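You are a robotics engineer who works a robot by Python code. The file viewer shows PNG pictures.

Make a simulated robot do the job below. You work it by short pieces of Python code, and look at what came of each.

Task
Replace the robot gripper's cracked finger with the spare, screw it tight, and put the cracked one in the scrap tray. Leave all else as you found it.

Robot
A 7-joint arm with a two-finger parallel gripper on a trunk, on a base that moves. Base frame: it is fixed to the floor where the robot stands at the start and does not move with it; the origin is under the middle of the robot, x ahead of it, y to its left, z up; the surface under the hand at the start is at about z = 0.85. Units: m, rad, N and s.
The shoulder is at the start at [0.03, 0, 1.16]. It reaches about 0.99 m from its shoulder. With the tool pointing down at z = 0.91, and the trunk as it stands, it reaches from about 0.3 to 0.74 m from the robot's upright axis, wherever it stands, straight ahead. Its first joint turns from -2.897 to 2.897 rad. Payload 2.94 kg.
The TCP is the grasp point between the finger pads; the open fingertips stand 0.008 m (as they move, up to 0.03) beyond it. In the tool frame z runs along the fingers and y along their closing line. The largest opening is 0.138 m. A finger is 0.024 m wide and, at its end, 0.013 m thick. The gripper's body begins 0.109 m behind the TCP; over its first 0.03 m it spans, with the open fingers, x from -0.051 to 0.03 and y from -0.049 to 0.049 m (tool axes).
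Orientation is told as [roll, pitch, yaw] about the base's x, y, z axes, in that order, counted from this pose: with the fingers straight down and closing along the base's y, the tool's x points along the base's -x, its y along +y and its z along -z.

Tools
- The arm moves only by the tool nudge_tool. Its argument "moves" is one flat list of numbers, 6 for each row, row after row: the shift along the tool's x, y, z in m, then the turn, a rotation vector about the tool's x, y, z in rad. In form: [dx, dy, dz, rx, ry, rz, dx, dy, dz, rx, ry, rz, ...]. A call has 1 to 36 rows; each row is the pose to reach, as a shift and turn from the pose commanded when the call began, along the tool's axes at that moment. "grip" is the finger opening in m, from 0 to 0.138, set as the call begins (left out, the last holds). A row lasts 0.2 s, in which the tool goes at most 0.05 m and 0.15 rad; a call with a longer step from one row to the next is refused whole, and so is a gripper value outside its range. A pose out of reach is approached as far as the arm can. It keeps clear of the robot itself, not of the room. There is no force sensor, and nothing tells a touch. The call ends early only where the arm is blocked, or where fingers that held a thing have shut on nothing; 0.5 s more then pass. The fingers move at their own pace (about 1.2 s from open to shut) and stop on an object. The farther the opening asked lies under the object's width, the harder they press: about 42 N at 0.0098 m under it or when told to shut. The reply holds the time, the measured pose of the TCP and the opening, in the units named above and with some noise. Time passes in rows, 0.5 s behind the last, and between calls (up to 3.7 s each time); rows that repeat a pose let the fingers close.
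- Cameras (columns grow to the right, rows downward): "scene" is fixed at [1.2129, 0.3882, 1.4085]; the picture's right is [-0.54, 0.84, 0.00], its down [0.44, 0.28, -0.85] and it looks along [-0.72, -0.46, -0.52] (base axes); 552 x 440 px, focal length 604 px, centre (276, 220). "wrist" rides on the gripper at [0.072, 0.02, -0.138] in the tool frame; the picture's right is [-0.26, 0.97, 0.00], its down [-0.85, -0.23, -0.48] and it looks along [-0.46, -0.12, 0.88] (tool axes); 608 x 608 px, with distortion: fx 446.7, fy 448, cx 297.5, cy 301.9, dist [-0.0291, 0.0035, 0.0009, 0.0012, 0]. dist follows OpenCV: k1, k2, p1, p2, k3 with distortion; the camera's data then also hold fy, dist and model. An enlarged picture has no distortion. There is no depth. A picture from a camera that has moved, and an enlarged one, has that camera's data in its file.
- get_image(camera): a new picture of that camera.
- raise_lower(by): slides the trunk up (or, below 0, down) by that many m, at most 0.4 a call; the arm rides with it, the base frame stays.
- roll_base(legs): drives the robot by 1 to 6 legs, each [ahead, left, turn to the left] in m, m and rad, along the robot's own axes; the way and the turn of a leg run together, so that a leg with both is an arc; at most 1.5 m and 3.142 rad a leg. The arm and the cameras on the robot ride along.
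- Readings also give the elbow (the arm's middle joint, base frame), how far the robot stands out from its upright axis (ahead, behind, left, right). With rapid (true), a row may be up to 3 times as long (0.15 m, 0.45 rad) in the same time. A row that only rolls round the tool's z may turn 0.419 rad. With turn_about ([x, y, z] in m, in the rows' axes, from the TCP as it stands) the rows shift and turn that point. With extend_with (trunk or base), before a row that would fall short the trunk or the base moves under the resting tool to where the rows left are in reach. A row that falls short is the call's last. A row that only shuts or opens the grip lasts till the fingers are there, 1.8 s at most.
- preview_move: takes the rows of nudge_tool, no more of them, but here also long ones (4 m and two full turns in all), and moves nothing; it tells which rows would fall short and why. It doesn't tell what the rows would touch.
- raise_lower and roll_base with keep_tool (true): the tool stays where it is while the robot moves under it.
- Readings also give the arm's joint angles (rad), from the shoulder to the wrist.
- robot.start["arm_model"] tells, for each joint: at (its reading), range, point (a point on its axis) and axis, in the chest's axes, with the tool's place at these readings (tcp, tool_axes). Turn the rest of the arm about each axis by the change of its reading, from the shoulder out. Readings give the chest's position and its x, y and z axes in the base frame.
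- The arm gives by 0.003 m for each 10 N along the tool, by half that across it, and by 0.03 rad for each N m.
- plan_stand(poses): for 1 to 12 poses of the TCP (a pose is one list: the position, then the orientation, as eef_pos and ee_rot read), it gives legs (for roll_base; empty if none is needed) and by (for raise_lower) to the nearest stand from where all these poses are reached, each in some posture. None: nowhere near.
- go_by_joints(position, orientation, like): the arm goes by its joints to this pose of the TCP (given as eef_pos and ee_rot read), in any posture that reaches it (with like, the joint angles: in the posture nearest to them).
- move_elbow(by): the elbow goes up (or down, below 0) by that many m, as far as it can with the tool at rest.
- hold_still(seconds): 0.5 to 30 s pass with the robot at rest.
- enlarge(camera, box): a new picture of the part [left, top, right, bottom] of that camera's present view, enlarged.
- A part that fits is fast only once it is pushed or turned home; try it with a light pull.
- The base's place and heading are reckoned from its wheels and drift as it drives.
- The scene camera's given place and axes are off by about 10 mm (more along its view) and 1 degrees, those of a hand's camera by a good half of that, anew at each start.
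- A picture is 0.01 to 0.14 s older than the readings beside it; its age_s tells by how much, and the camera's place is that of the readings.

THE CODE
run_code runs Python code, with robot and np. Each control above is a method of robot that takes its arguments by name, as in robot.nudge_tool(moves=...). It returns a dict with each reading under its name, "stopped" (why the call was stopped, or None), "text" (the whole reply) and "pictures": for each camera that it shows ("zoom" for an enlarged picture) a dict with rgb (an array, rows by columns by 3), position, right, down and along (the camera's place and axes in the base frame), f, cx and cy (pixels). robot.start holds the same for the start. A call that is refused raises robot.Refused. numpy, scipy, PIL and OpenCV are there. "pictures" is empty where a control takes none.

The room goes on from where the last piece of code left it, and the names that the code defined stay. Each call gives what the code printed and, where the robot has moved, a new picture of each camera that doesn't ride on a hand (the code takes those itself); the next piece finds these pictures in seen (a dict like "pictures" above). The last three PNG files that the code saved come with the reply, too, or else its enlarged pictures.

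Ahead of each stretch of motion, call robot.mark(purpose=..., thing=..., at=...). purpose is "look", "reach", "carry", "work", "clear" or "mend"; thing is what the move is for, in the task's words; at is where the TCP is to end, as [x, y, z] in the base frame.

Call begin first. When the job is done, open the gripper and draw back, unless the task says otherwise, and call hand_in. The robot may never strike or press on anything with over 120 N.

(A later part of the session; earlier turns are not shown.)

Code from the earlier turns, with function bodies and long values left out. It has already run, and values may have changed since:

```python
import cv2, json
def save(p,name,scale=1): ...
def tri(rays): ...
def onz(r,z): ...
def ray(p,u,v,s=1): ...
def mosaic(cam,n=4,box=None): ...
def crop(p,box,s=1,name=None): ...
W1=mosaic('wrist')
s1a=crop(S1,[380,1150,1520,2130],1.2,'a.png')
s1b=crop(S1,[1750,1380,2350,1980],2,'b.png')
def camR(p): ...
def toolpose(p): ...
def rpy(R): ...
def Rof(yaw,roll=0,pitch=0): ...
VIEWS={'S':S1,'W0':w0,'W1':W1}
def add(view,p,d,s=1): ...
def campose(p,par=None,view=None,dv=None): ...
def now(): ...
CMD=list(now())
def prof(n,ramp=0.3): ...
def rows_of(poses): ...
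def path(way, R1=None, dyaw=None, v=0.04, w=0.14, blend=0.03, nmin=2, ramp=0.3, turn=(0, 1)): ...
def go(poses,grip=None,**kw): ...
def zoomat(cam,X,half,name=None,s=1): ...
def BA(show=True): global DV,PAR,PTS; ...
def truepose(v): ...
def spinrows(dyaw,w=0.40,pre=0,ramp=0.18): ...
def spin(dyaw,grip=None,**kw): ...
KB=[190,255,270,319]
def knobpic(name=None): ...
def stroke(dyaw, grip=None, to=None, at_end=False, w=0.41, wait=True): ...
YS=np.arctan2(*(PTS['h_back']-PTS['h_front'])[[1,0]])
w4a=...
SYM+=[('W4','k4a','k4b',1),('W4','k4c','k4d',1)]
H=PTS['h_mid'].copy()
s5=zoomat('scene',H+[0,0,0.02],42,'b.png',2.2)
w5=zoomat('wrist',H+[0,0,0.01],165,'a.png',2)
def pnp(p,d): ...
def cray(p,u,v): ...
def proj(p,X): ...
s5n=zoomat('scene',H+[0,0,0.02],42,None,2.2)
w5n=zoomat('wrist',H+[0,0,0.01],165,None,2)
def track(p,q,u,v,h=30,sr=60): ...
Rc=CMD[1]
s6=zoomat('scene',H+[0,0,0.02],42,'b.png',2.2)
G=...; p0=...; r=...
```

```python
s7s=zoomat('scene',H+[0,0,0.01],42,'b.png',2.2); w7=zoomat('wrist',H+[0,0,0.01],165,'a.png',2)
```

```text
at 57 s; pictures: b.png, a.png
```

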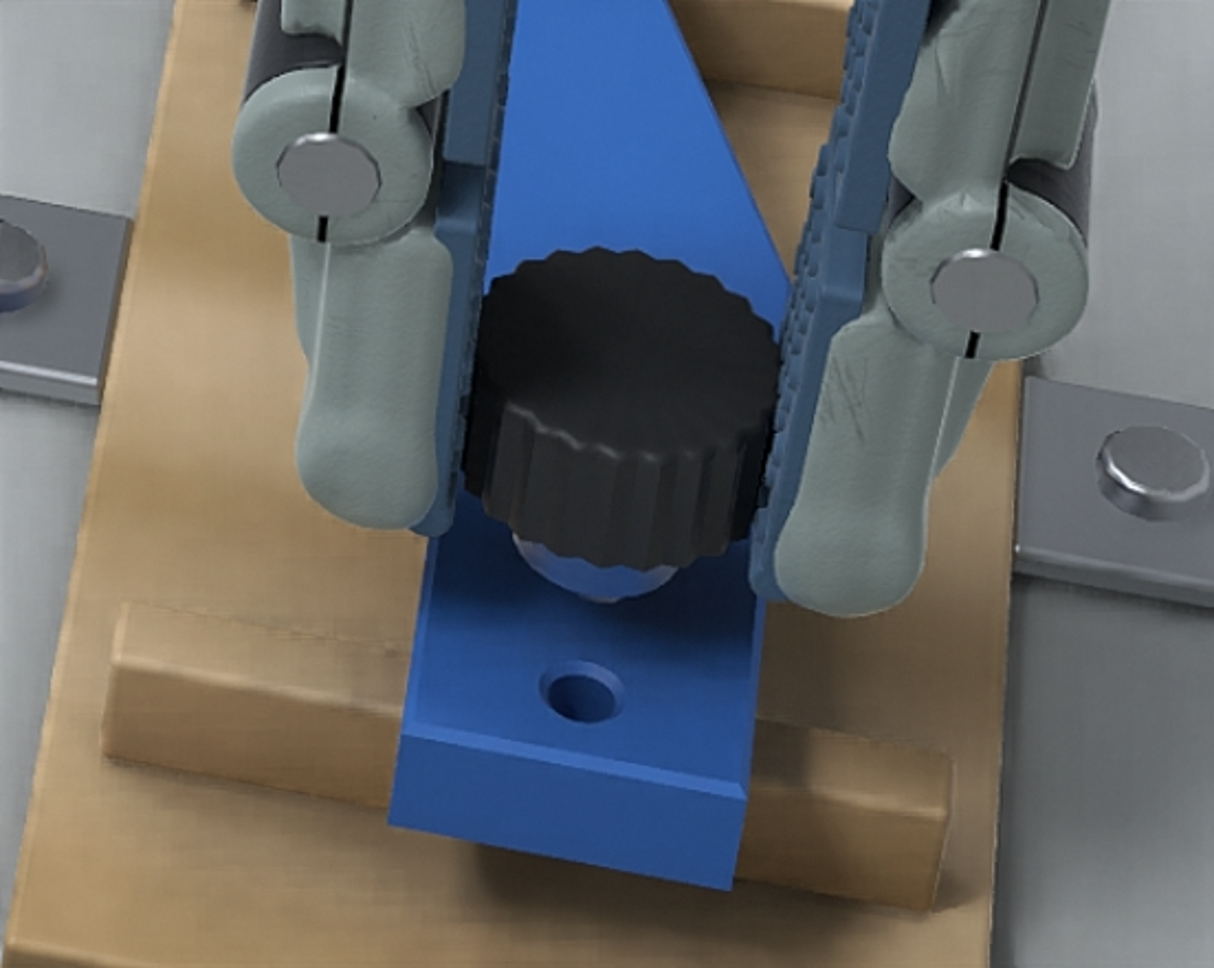

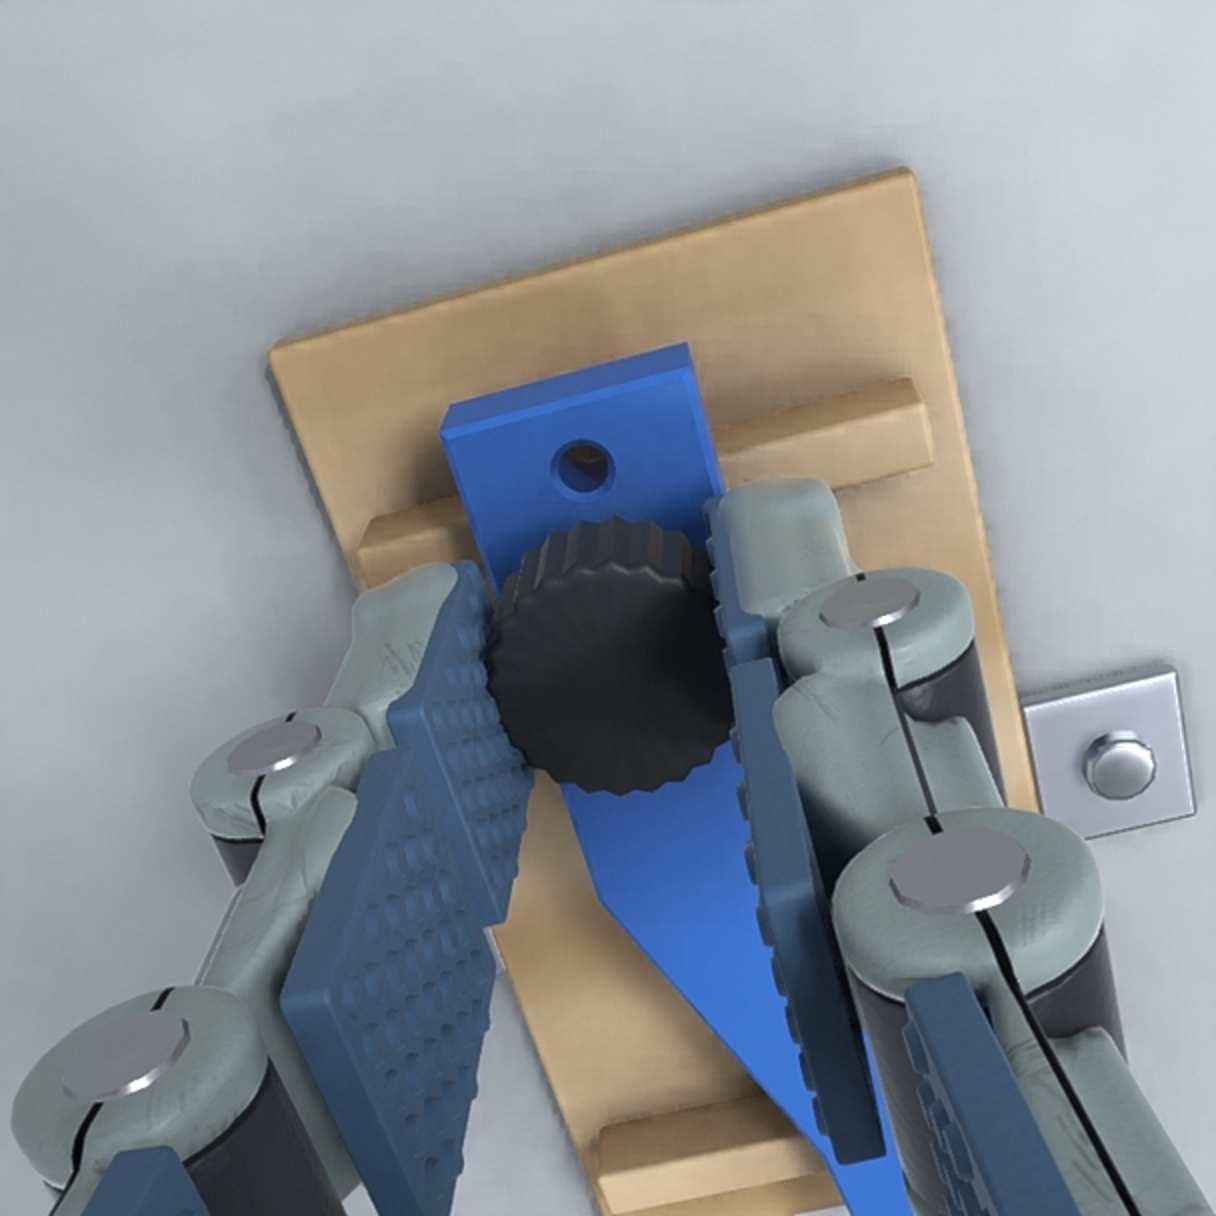

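```python
us=np.array([np.cos(YS),np.sin(YS),0]); vs_=np.array([-np.sin(YS),np.cos(YS),0])
for a_,b_ in [((394,403),(856,877)),((413,456),(858,833)),((944,258),(277,768)),((953,317),(288,727))]:
    X,e=tri([cray(w4a,*a_),cray(s1b,*b_)]); print(X,e[0],(X-H)@us,(X-H)@vs_)
t,R=pnp(w7,{'bolt_l':(1121,770),'R_fr':(271,358),'R_fl':(914,176)})
print(t,rpy(R))
X,e=tri([cray(w7,614,679),cray(s7s,628,352)]); print('knob',X,e[0])
X,e=tri([cray(w7,583,470),cray(s7s,583,691)]); print('back hole',X,e[0],PTS['h_back'])
```

```text
[0.6606 0.2699 0.8751] 0.0002593621848519019 0.00810642407645493 0.030226111706716383
[0.654  0.2677 0.8756] 0.00025537856489471576 0.0011227218149162173 0.030074877739946496
[0.6815 0.2037 0.8752] 1.4656614313973056e-05 0.008301065185274098 -0.03918663322714895
[0.6745 0.2019 0.8754] 3.8777005787030806e-05 0.001098855623891758 -0.03879991368854056
pnp dv [ 1.1998 -0.2246 -0.6146  0.056  -0.323  -0.2162] res [ 0.3 -1.  -0.5 -0.9  0.3  1.5]
[0.6625 0.2377 0.92  ] [ 0.0015  0.0043 -2.8401]
knob [0.6634 0.2379 0.9135] 6.213214407177279e-05
back hole [0.6761 0.2423 0.8879] 8.826468618274037e-05 [0.6763 0.2432 0.8873]
at 57 s; pictures: none, as the robot has not moved
```

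```python
YG=0.307; ug=np.array([np.cos(YG),np.sin(YG),0]); vg=np.array([-np.sin(YG),np.cos(YG),0])
KN=np.array([0.7339,0.0172,0.0])
G=KN-0.028*ug+[0,0,0.9285]
CMD[0]=CMD[0]+[0.0013,-0.0005,0]
p0=CMD[0]+[0,0,0.005]
robot.mark(purpose='clear',thing="thumb screw",at=p0.tolist())
r=go([(p0,CMD[1])],grip=0.044)
robot.mark(purpose='reach',thing="cracked finger",at=G.tolist())
ps=path([[p0[0],p0[1],0.975],[G[0],G[1],0.978],G],Rof(YG+np.pi,0,-0.004),v=0.04,blend=0.025,ramp=0.4)
print(np.array([p[0] for p in ps]))
pv=robot.preview_move(moves=rows_of(ps))['text']; print(pv)
if 'every row' in pv and r['finger_gap']>0.04: r=go(ps)
w8=zoomat('wrist',G-[0,0,0.015],165,'a.png',2); s8=zoomat('scene',G-[0,0,0.01],50,'b.png',2); s8s=zoomat('scene',H-[0.03,0.01,0],62,'c.png',2)
```

```text
rows 1 stopped None t 57.5 pos [0.6613 0.2378 0.9205] rpy [ 0.0016  0.0037 -2.84  ] err [ 0.1514 -0.16    0.7543] gap 0.0443 q [-0.117, 1.089, 1.026, 1.429, -0.974, 1.169, -2.159] chest [0.1871, -0.1392, 1.1599]
[[0.6611 0.2379 0.9258]
 [0.6611 0.2379 0.9435]
 [0.6624 0.2314 0.9691]
 [0.6688 0.1995 0.9755]
 [0.6762 0.163  0.976 ]
 [0.6836 0.1263 0.9765]
 [0.6909 0.0896 0.9769]
 [0.6983 0.0531 0.9774]
 [0.7049 0.02   0.9752]
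 [0.7072 0.0087 0.9522]
 [0.7072 0.0087 0.9346]
 [0.7072 0.0087 0.9285]]
every row is in reach
rows 12 stopped None t 60.5 pos [0.7071 0.0092 0.9298] rpy [ 0.0028  0.003  -2.8421] err [-0.1015  0.4911  1.3275] gap 0.0443 q [0.442, 0.976, 1.091, 1.731, -0.984, 1.086, -2.45] chest [0.1869, -0.1392, 1.1596]
at 61 s; pictures: scene, a.png, b.png, c.png
```

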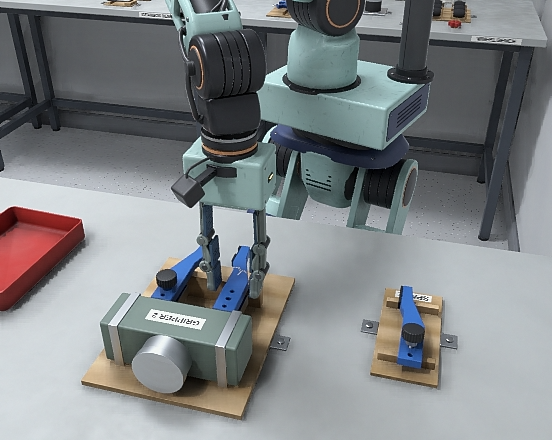

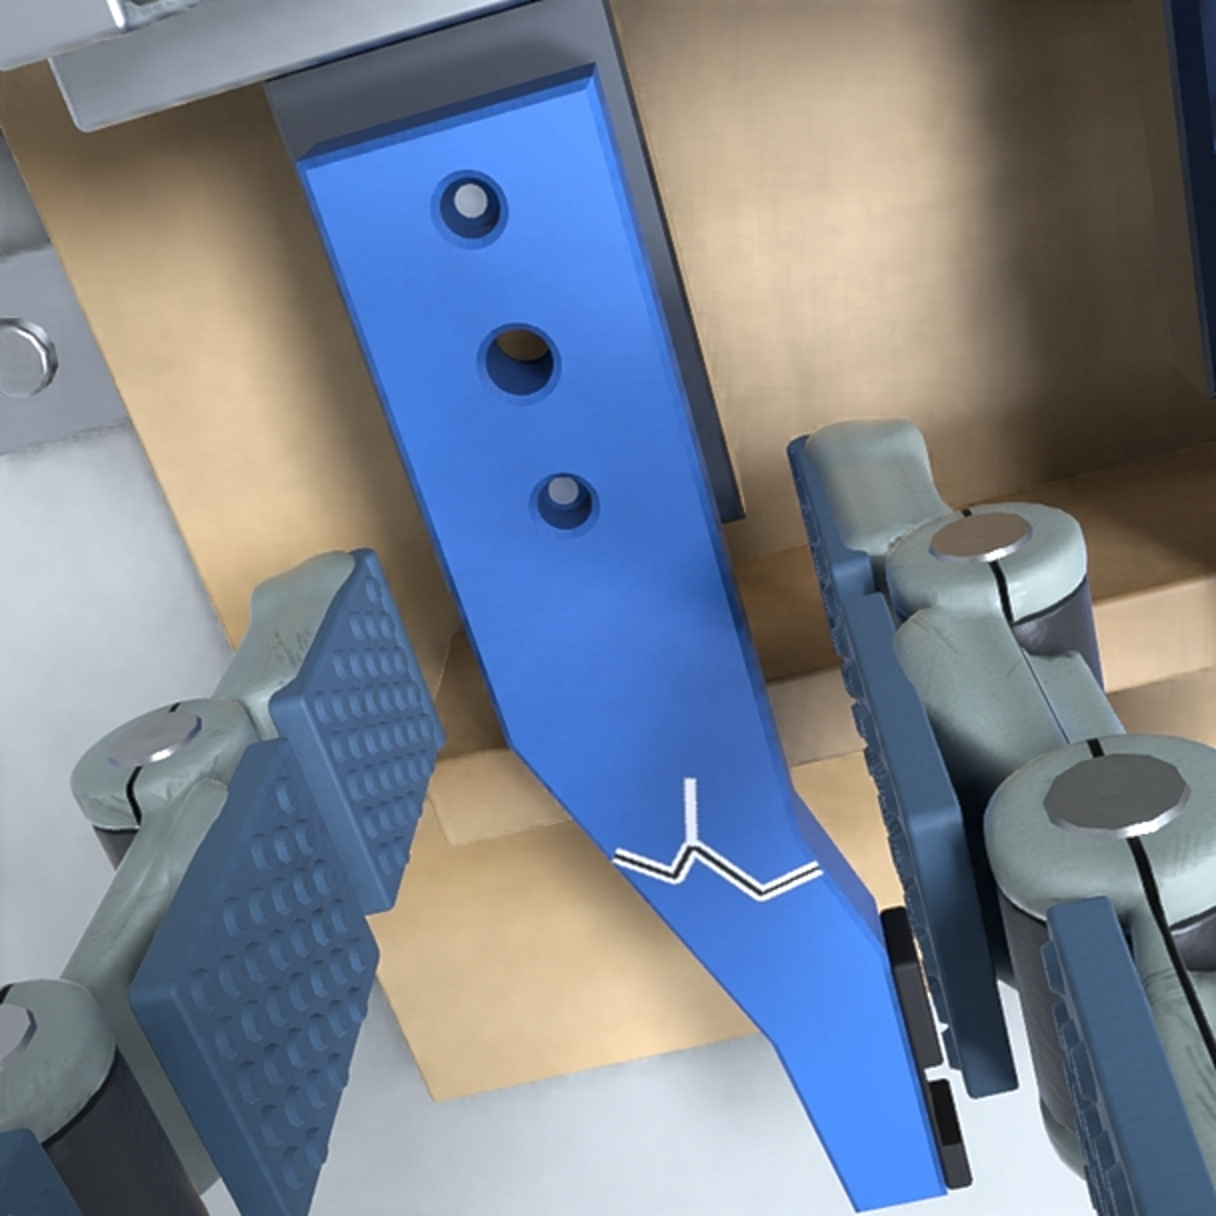

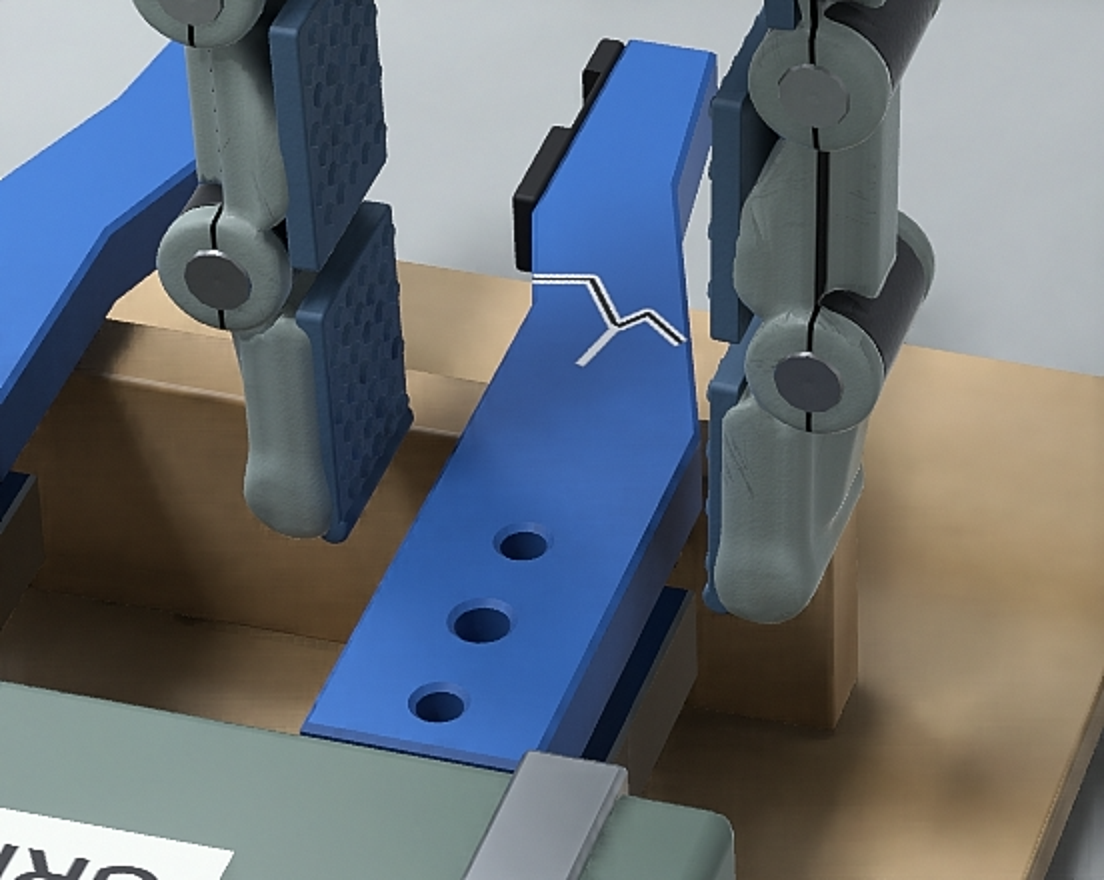

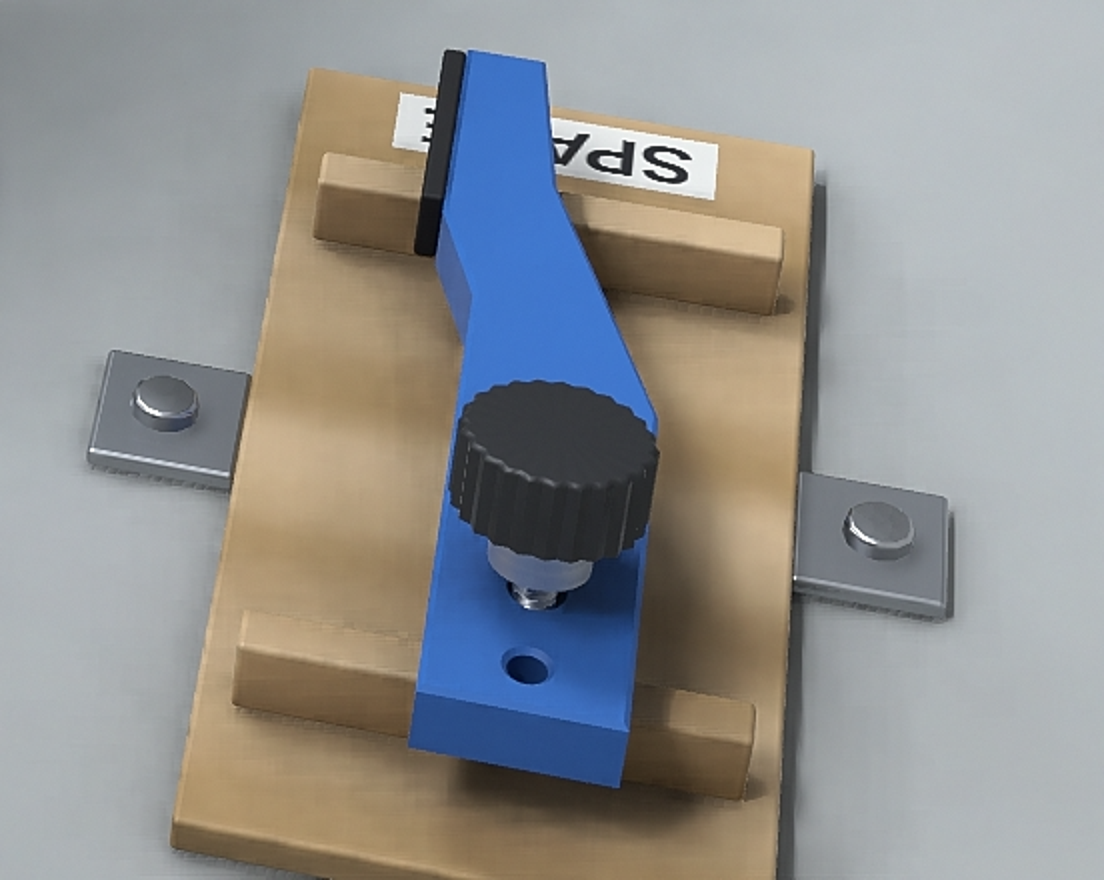

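```python
W5=mosaic('wrist'); w5a=crop(W5,[0,0,2432,2432],0.55,'a.png')
st=robot.enlarge(camera='scene',box=[0,195,150,315])['pictures']['zoom']; st=crop(st,[0,0,552,440],1.6,'b.png')
w1t=crop(W1,[0,1950,480,2432],1.5,'c.png')
```

```text
at 61 s; pictures: a.png, b.png, c.png
```

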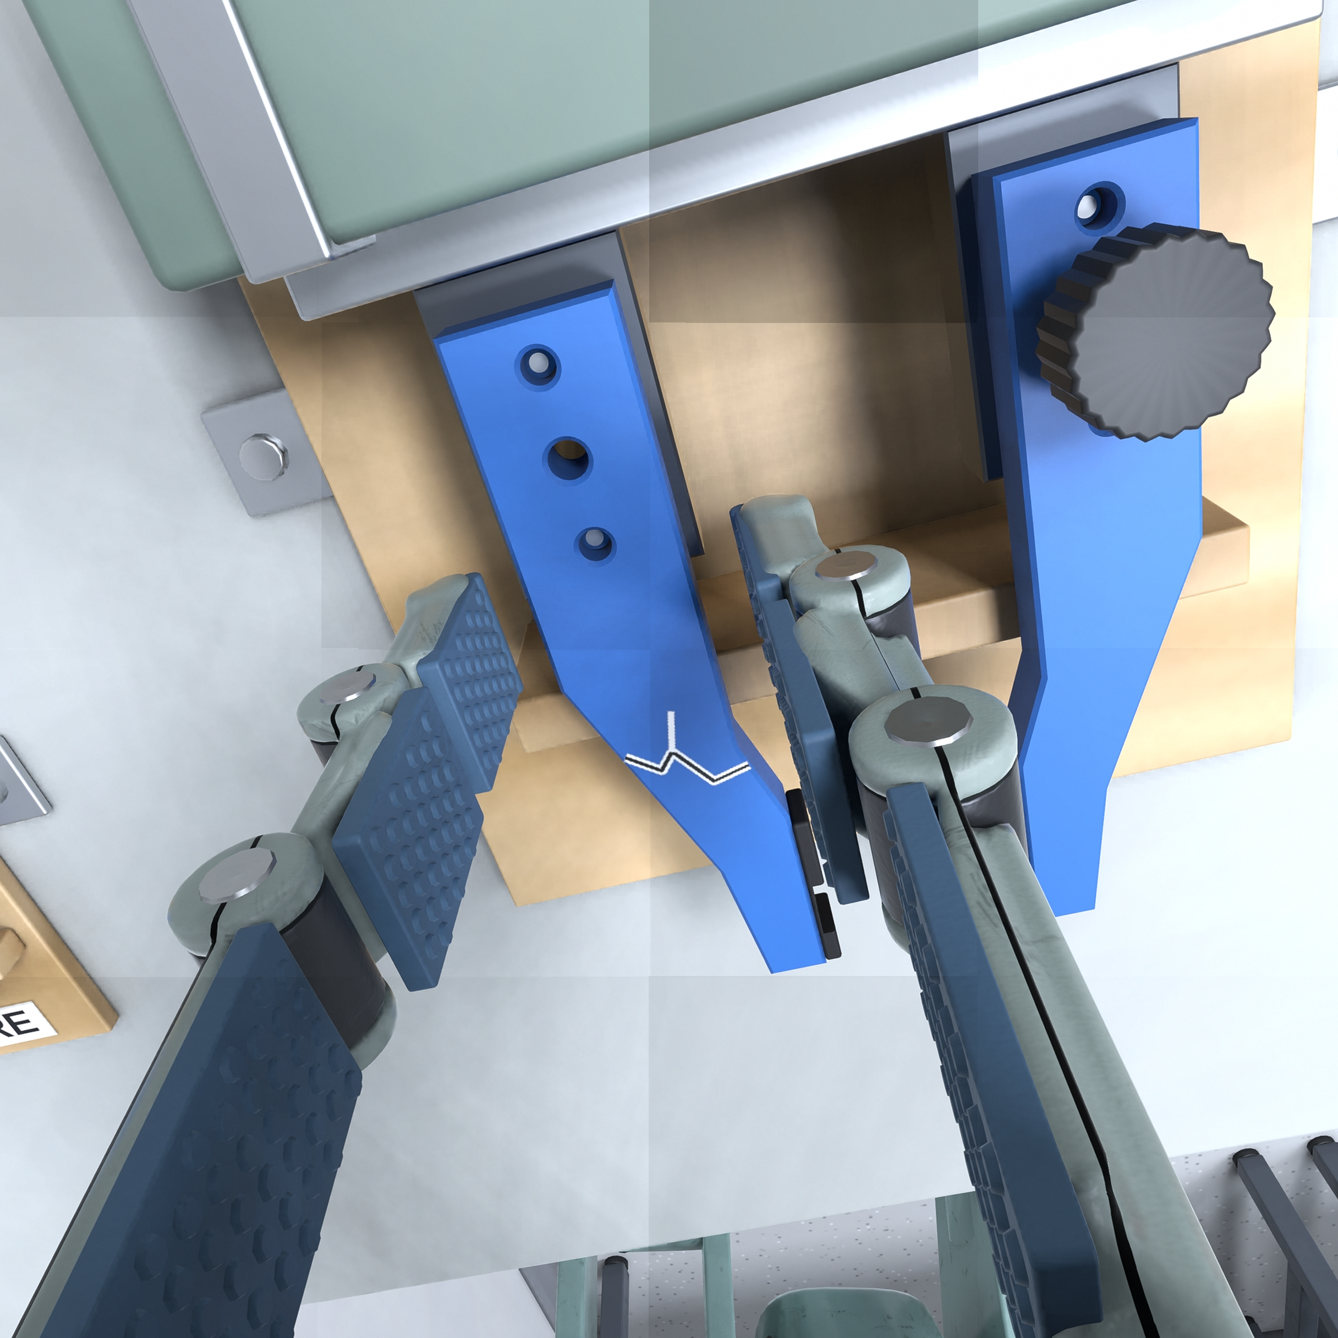

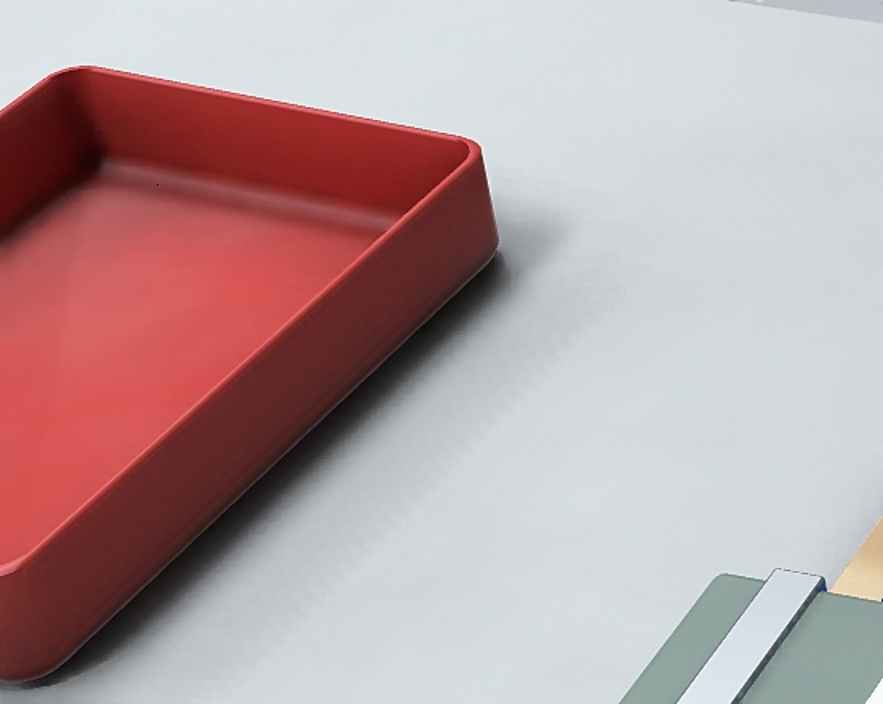

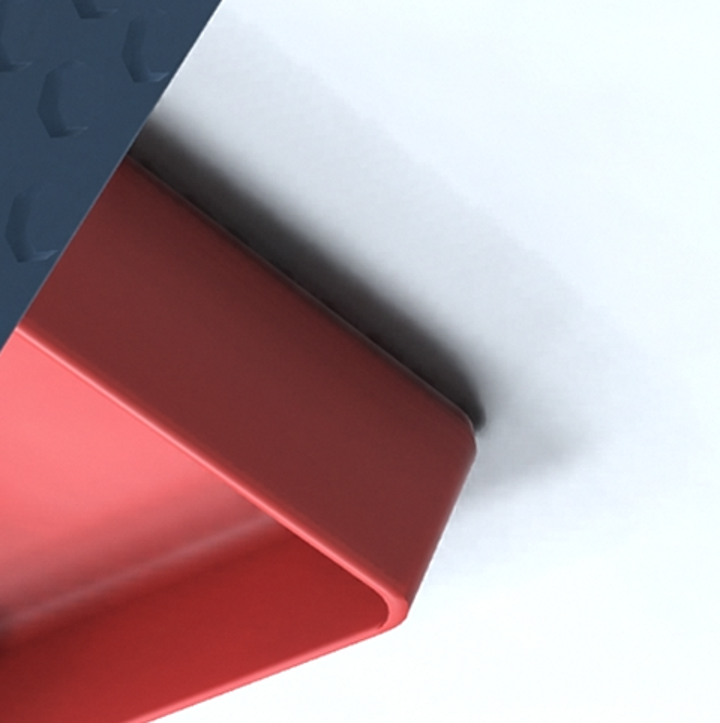

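```python
VIEWS['W5']=W5
add('W5',w5a,{'st1_nl':(329,257),'st1_nr':(250,281),'B_bolt':(261,457),'g_hb':(1100,205),'knob2':(1168,336),'gtip_l':(1094,909),'B_nr':(520,906),'k5a':(347,686),'k5b':(846,565),'k5c':(238,874),'k5d':(928,719)})
add('W5',w8,{'d_hb':(470,210),'d_hm':(519,364),'d_hf':(565,507),'d_Y':(693,847),'d_end':(690,779)})
add('S',s8,{'d_hb':(438,703),'d_hm':(482,621),'d_hf':(523,542),'d_Y':(619,326),'d_end':(580,364),'k5a':(809,383),'k5b':(217,279),'k5c':(813,96)})
SYM+=[('W5','k5a','k5b',1),('W5','k5c','k5d',1)]
BA(['knob','c_hb','c_hf','d_hb','d_hm','d_hf','h_mid','B_nr','SL1'])
t,R=truepose('W5'); print(t,rpy(R))
for k in ('d_hb','d_hm','d_hf','c_hb','c_hf'): print(k,R.T@(PTS[k]-t)*1000)
X,e=tri([cray(st,8,570),cray(w1t,400,615)]); print('tray corner top',X,e[0])
Xb,e=tri([cray(st,25,682),cray(w1t,474,440)]); print('bottom',Xb,e[0])
for uv in [(80,66),(480,143),(8,570)]: print(onz(cray(st,*uv),X[2]))
o,d=cray(s1a,992,1141); P=PTS['B_fr']; print('table z',(o+d*np.linalg.norm((P-o)[:2])/np.linalg.norm(d[:2]))[2],P)
```

```text
par [-0.0073 -0.0001  0.0021 -0.0129 -0.0013 -0.0041 -0.0035  0.0039  0.      0.002   0.0057 -0.0012 -0.0031  0.0009  0.0014] 
sd  [0.0013 0.001  0.0009 0.001  0.0013 0.0008 0.0003 0.0001 0.0002 0.0008 0.001  0.0009 0.001  0.0012 0.0015]
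rms 0.7703997073943553 [(('W1', 'B_bolt'), array([ 3. , -0.2])), (('W0', 'B_nr'), array([-2.6,  1.1])), (('W2', 'knob2'), array([3.4, 2.5])), (('W2', 'st1_nr'), array([-3. , -0.7])), (('W5', 'B_bolt'), array([0., 4.])), (('W5', 'B_nr'), array([-2.8, -1.3]))]
{'W0': array([-0.07,  0.02,  0.59, -1.36, -0.59, -0.01]), 'W1': array([ 0.25,  1.  , -0.17,  0.97,  0.74, -0.71]), 'W2': array([-0.32,  0.56, -0.51, -0.51,  0.37,  1.  ]), 'W3': array([ 0.54, -0.45,  0.43, -0.72, -0.65,  0.49]), 'W4': array([-0.55, -0.1 ,  0.31,  0.32, -0.  ,  0.1 ]), 'W5': array([ 0.17, -1.02, -0.7 ,  1.37, -0.07, -0.72])}
B_nr [0.5966 0.0344 0.8645] [0.0004 0.0004 0.0006]
SL1 [0.5421 0.1699 0.864 ] [0.0004 0.0005 0.0006]
c_hb [0.7482 0.0221 0.9148] [0.0004 0.0004 0.0006]
c_hf [0.7195 0.0129 0.9148] [0.0006 0.0004 0.0006]
d_hb [0.7481 0.0216 0.9145] [0.0004 0.0004 0.0006]
d_hf [0.7194 0.0126 0.9144] [0.0004 0.0004 0.0007]
d_hm [0.7339 0.0172 0.9145] [0.0004 0.0004 0.0006]
h_mid [0.6619 0.2387 0.8876] [0.0004 0.0005 0.0006]
knob [0.7337 0.0176 0.9354] [0.0004 0.0004 0.0005]
[0.7073 0.0082 0.9291] [ 0.0016  0.0035 -2.8428]
d_hb [42.922  -0.8236 14.7895]
d_hm [28.0096 -0.7762 14.6889]
d_hf [12.8566 -0.6727 14.7423]
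c_hb [43.1853 -1.2476 14.4428]
c_hf [12.9934 -0.8694 14.3402]
tray corner top [ 0.8679 -0.2647  0.8936] 0.001066073438408247
bottom [ 0.8703 -0.2675  0.86  ] 0.0006665356920072174
[ 0.7151 -0.4386  0.8936]
[ 0.6824 -0.3127  0.8936]
[ 0.8684 -0.263   0.8936]
table z 0.8574924760754098 [0.8431 0.1127 0.8654]
at 61 s; pictures: none, as the robot has not moved
```

```python
p0=CMD[0]+vg*0.0007+[0,0,-0.0008]
robot.mark(purpose='reach',thing="cracked finger",at=p0.tolist())
r=go([(p0,CMD[1])]*2,grip=0.017)
w9=zoomat('wrist',G-[0,0,0.015],165,'c.png',2)
T=np.array([0.795,-0.347,0.889])
robot.mark(purpose='carry',thing="cracked finger",at=T.tolist())
if 0.024<r['finger_gap']<0.03:
    r=go(path([p0+[0,0,0.022]],v=0.008))
w10=zoomat('wrist',G-[0,0,0.0],165,'a.png',2); s10=zoomat('scene',G-[0,0,0.0],50,'b.png',2)
```

```text
rows 2 stopped None t 61.0 pos [0.7077 0.0094 0.9298] rpy [ 0.001   0.0027 -2.8424] err [ 0.6877 -0.0244  2.0885] gap 0.0279 q [0.44, 0.976, 1.091, 1.731, -0.984, 1.084, -2.45] chest [0.1869, -0.1393, 1.1597]
rows 4 stopped None t 62.2 pos [0.7085 0.0091 0.95  ] rpy [ 0.0038  0.0017 -2.8432] err [ 1.465  -0.2678  0.3071] gap 0.0279 q [0.452, 0.948, 1.117, 1.719, -0.949, 1.117, -2.471] chest [0.1869, -0.1393, 1.1596]
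at 62 s; pictures: scene, c.png, a.png, b.png
```

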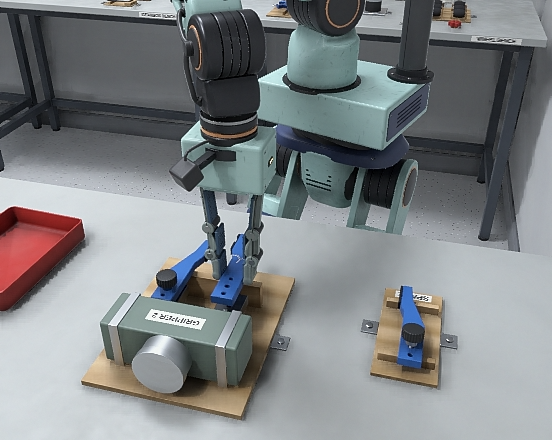

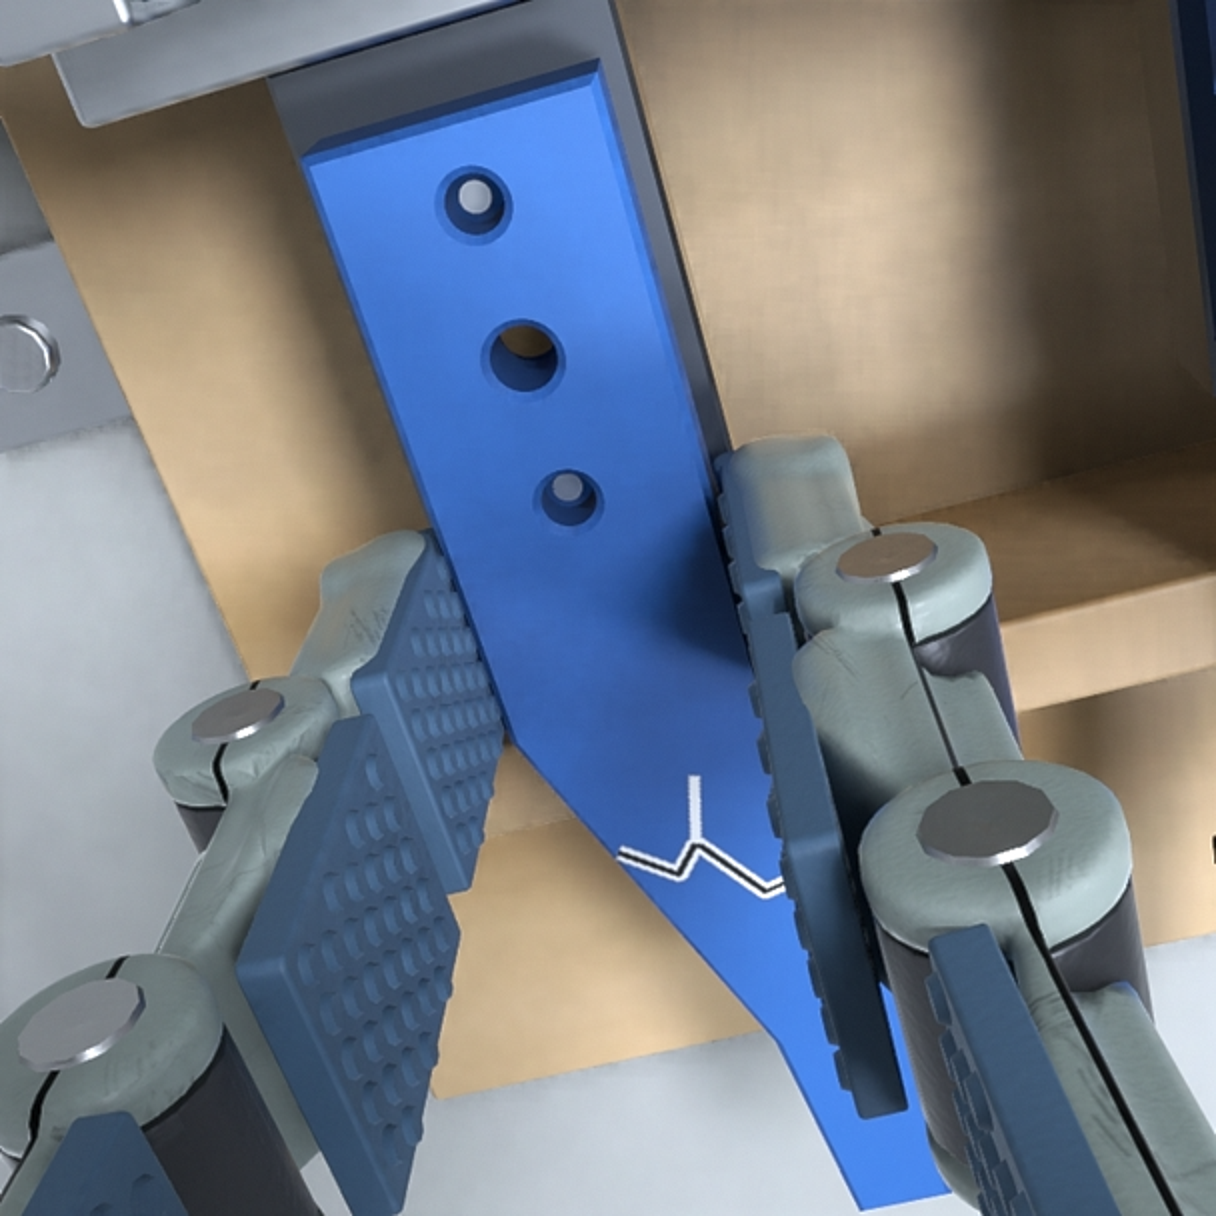

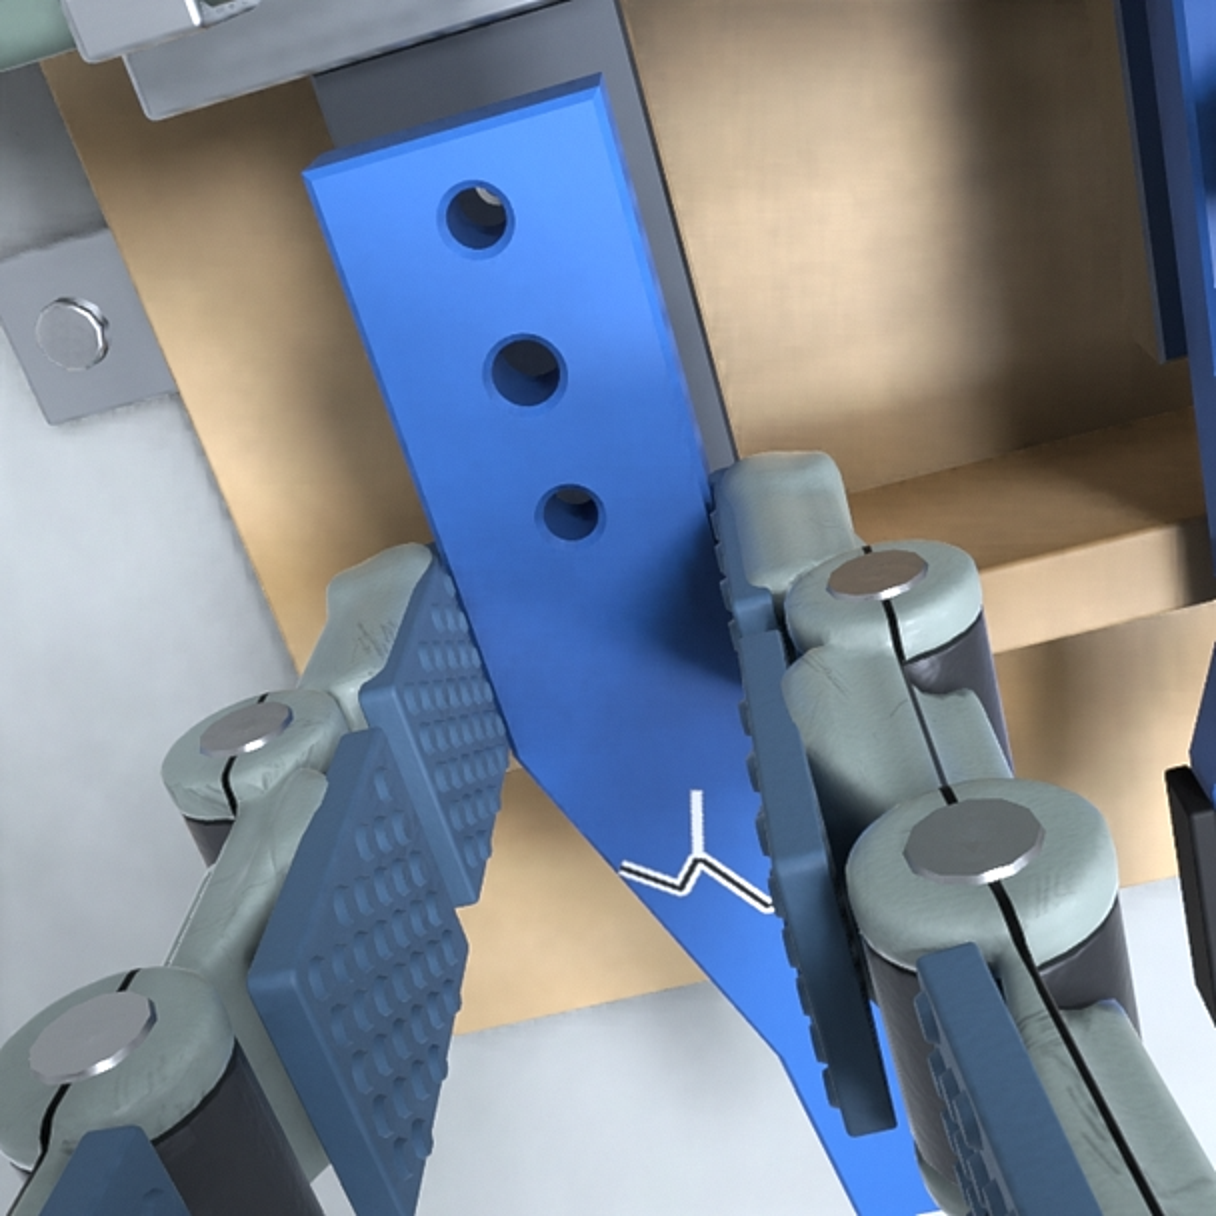

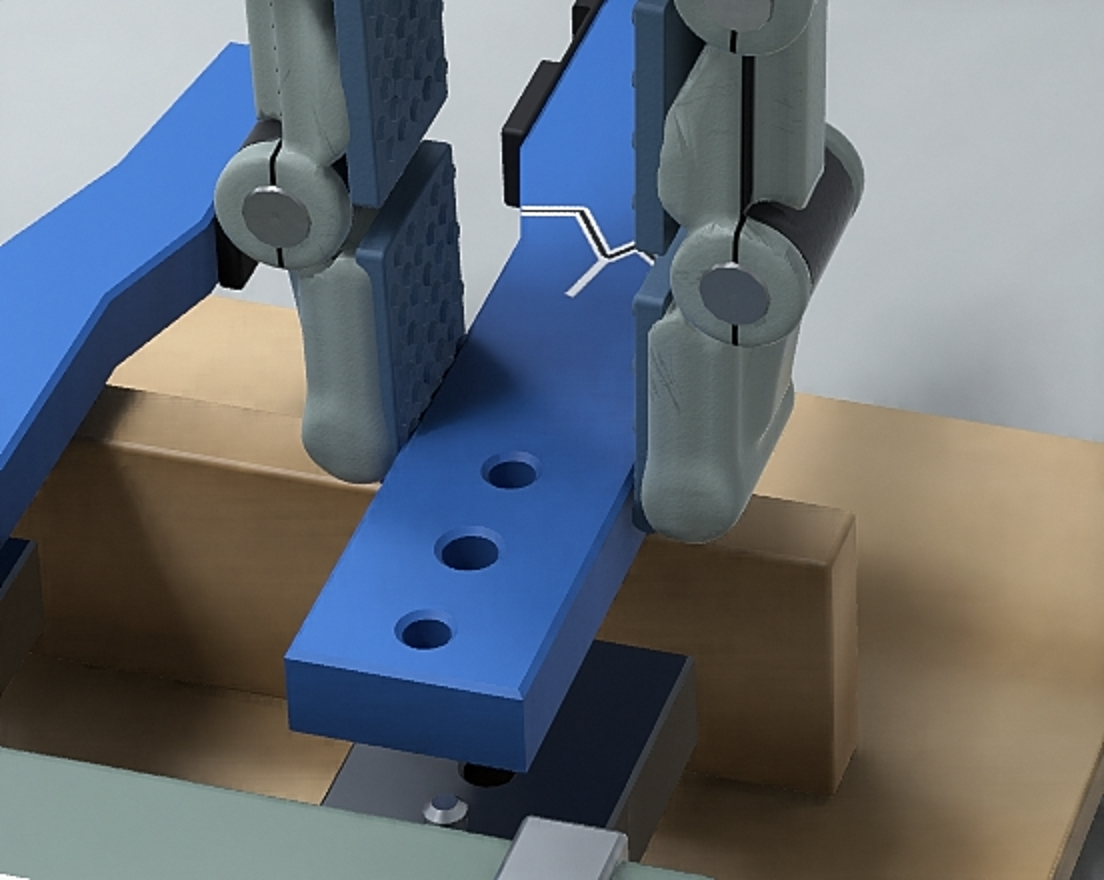

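```python
p0=CMD[0].copy()
ps=path([[p0[0],p0[1],0.997],[T[0],T[1],0.985],[T[0],T[1],0.925]],Rof(-0.02+np.pi,-0.002,-0.006),v=0.045,blend=0.025,ramp=0.35,turn=(0.12,0.88))
print(np.array([p[0] for p in ps]))
pv=robot.preview_move(moves=rows_of(ps))['text']; print(pv)
if 'every row' in pv:
    r=go(ps)
    w11=robot.enlarge(camera='wrist',box=[0,0,608,608])['pictures']['zoom']; w11=crop(w11,[0,0,608,608],2,'a.png')
    s11=crop(robot.enlarge(camera='scene',box=[0,170,180,314])['pictures']['zoom'],[0,0,552,440],2,'b.png'); k9=crop(robot.enlarge(camera='scene',box=KB)['pictures']['zoom'],[0,0,552,440],2,'c.png')
```

```text
[[ 0.707   0.0094  0.9567]
 [ 0.707   0.0092  0.9768]
 [ 0.7119 -0.0106  0.9961]
 [ 0.7213 -0.0487  0.995 ]
 [ 0.7317 -0.0906  0.9936]
 [ 0.7421 -0.1329  0.9922]
 [ 0.7526 -0.1752  0.9908]
 [ 0.763  -0.2174  0.9894]
 [ 0.7734 -0.2597  0.9879]
 [ 0.7838 -0.3016  0.9865]
 [ 0.793  -0.3388  0.9808]
 [ 0.795  -0.347   0.9521]
 [ 0.795  -0.347   0.932 ]
 [ 0.795  -0.347   0.925 ]]
every row is in reach
rows 14 stopped None t 65.4 pos [ 0.7943 -0.3506  0.9275] rpy [0.     0.0008 3.1226] err [-0.7074 -3.6404  2.5446] gap 0.0279 q [0.864, 1.131, 1.004, 1.26, -0.941, 1.23, -2.969] chest [0.187, -0.1393, 1.16]
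at 65 s; pictures: scene, a.png, b.png, c.png
```

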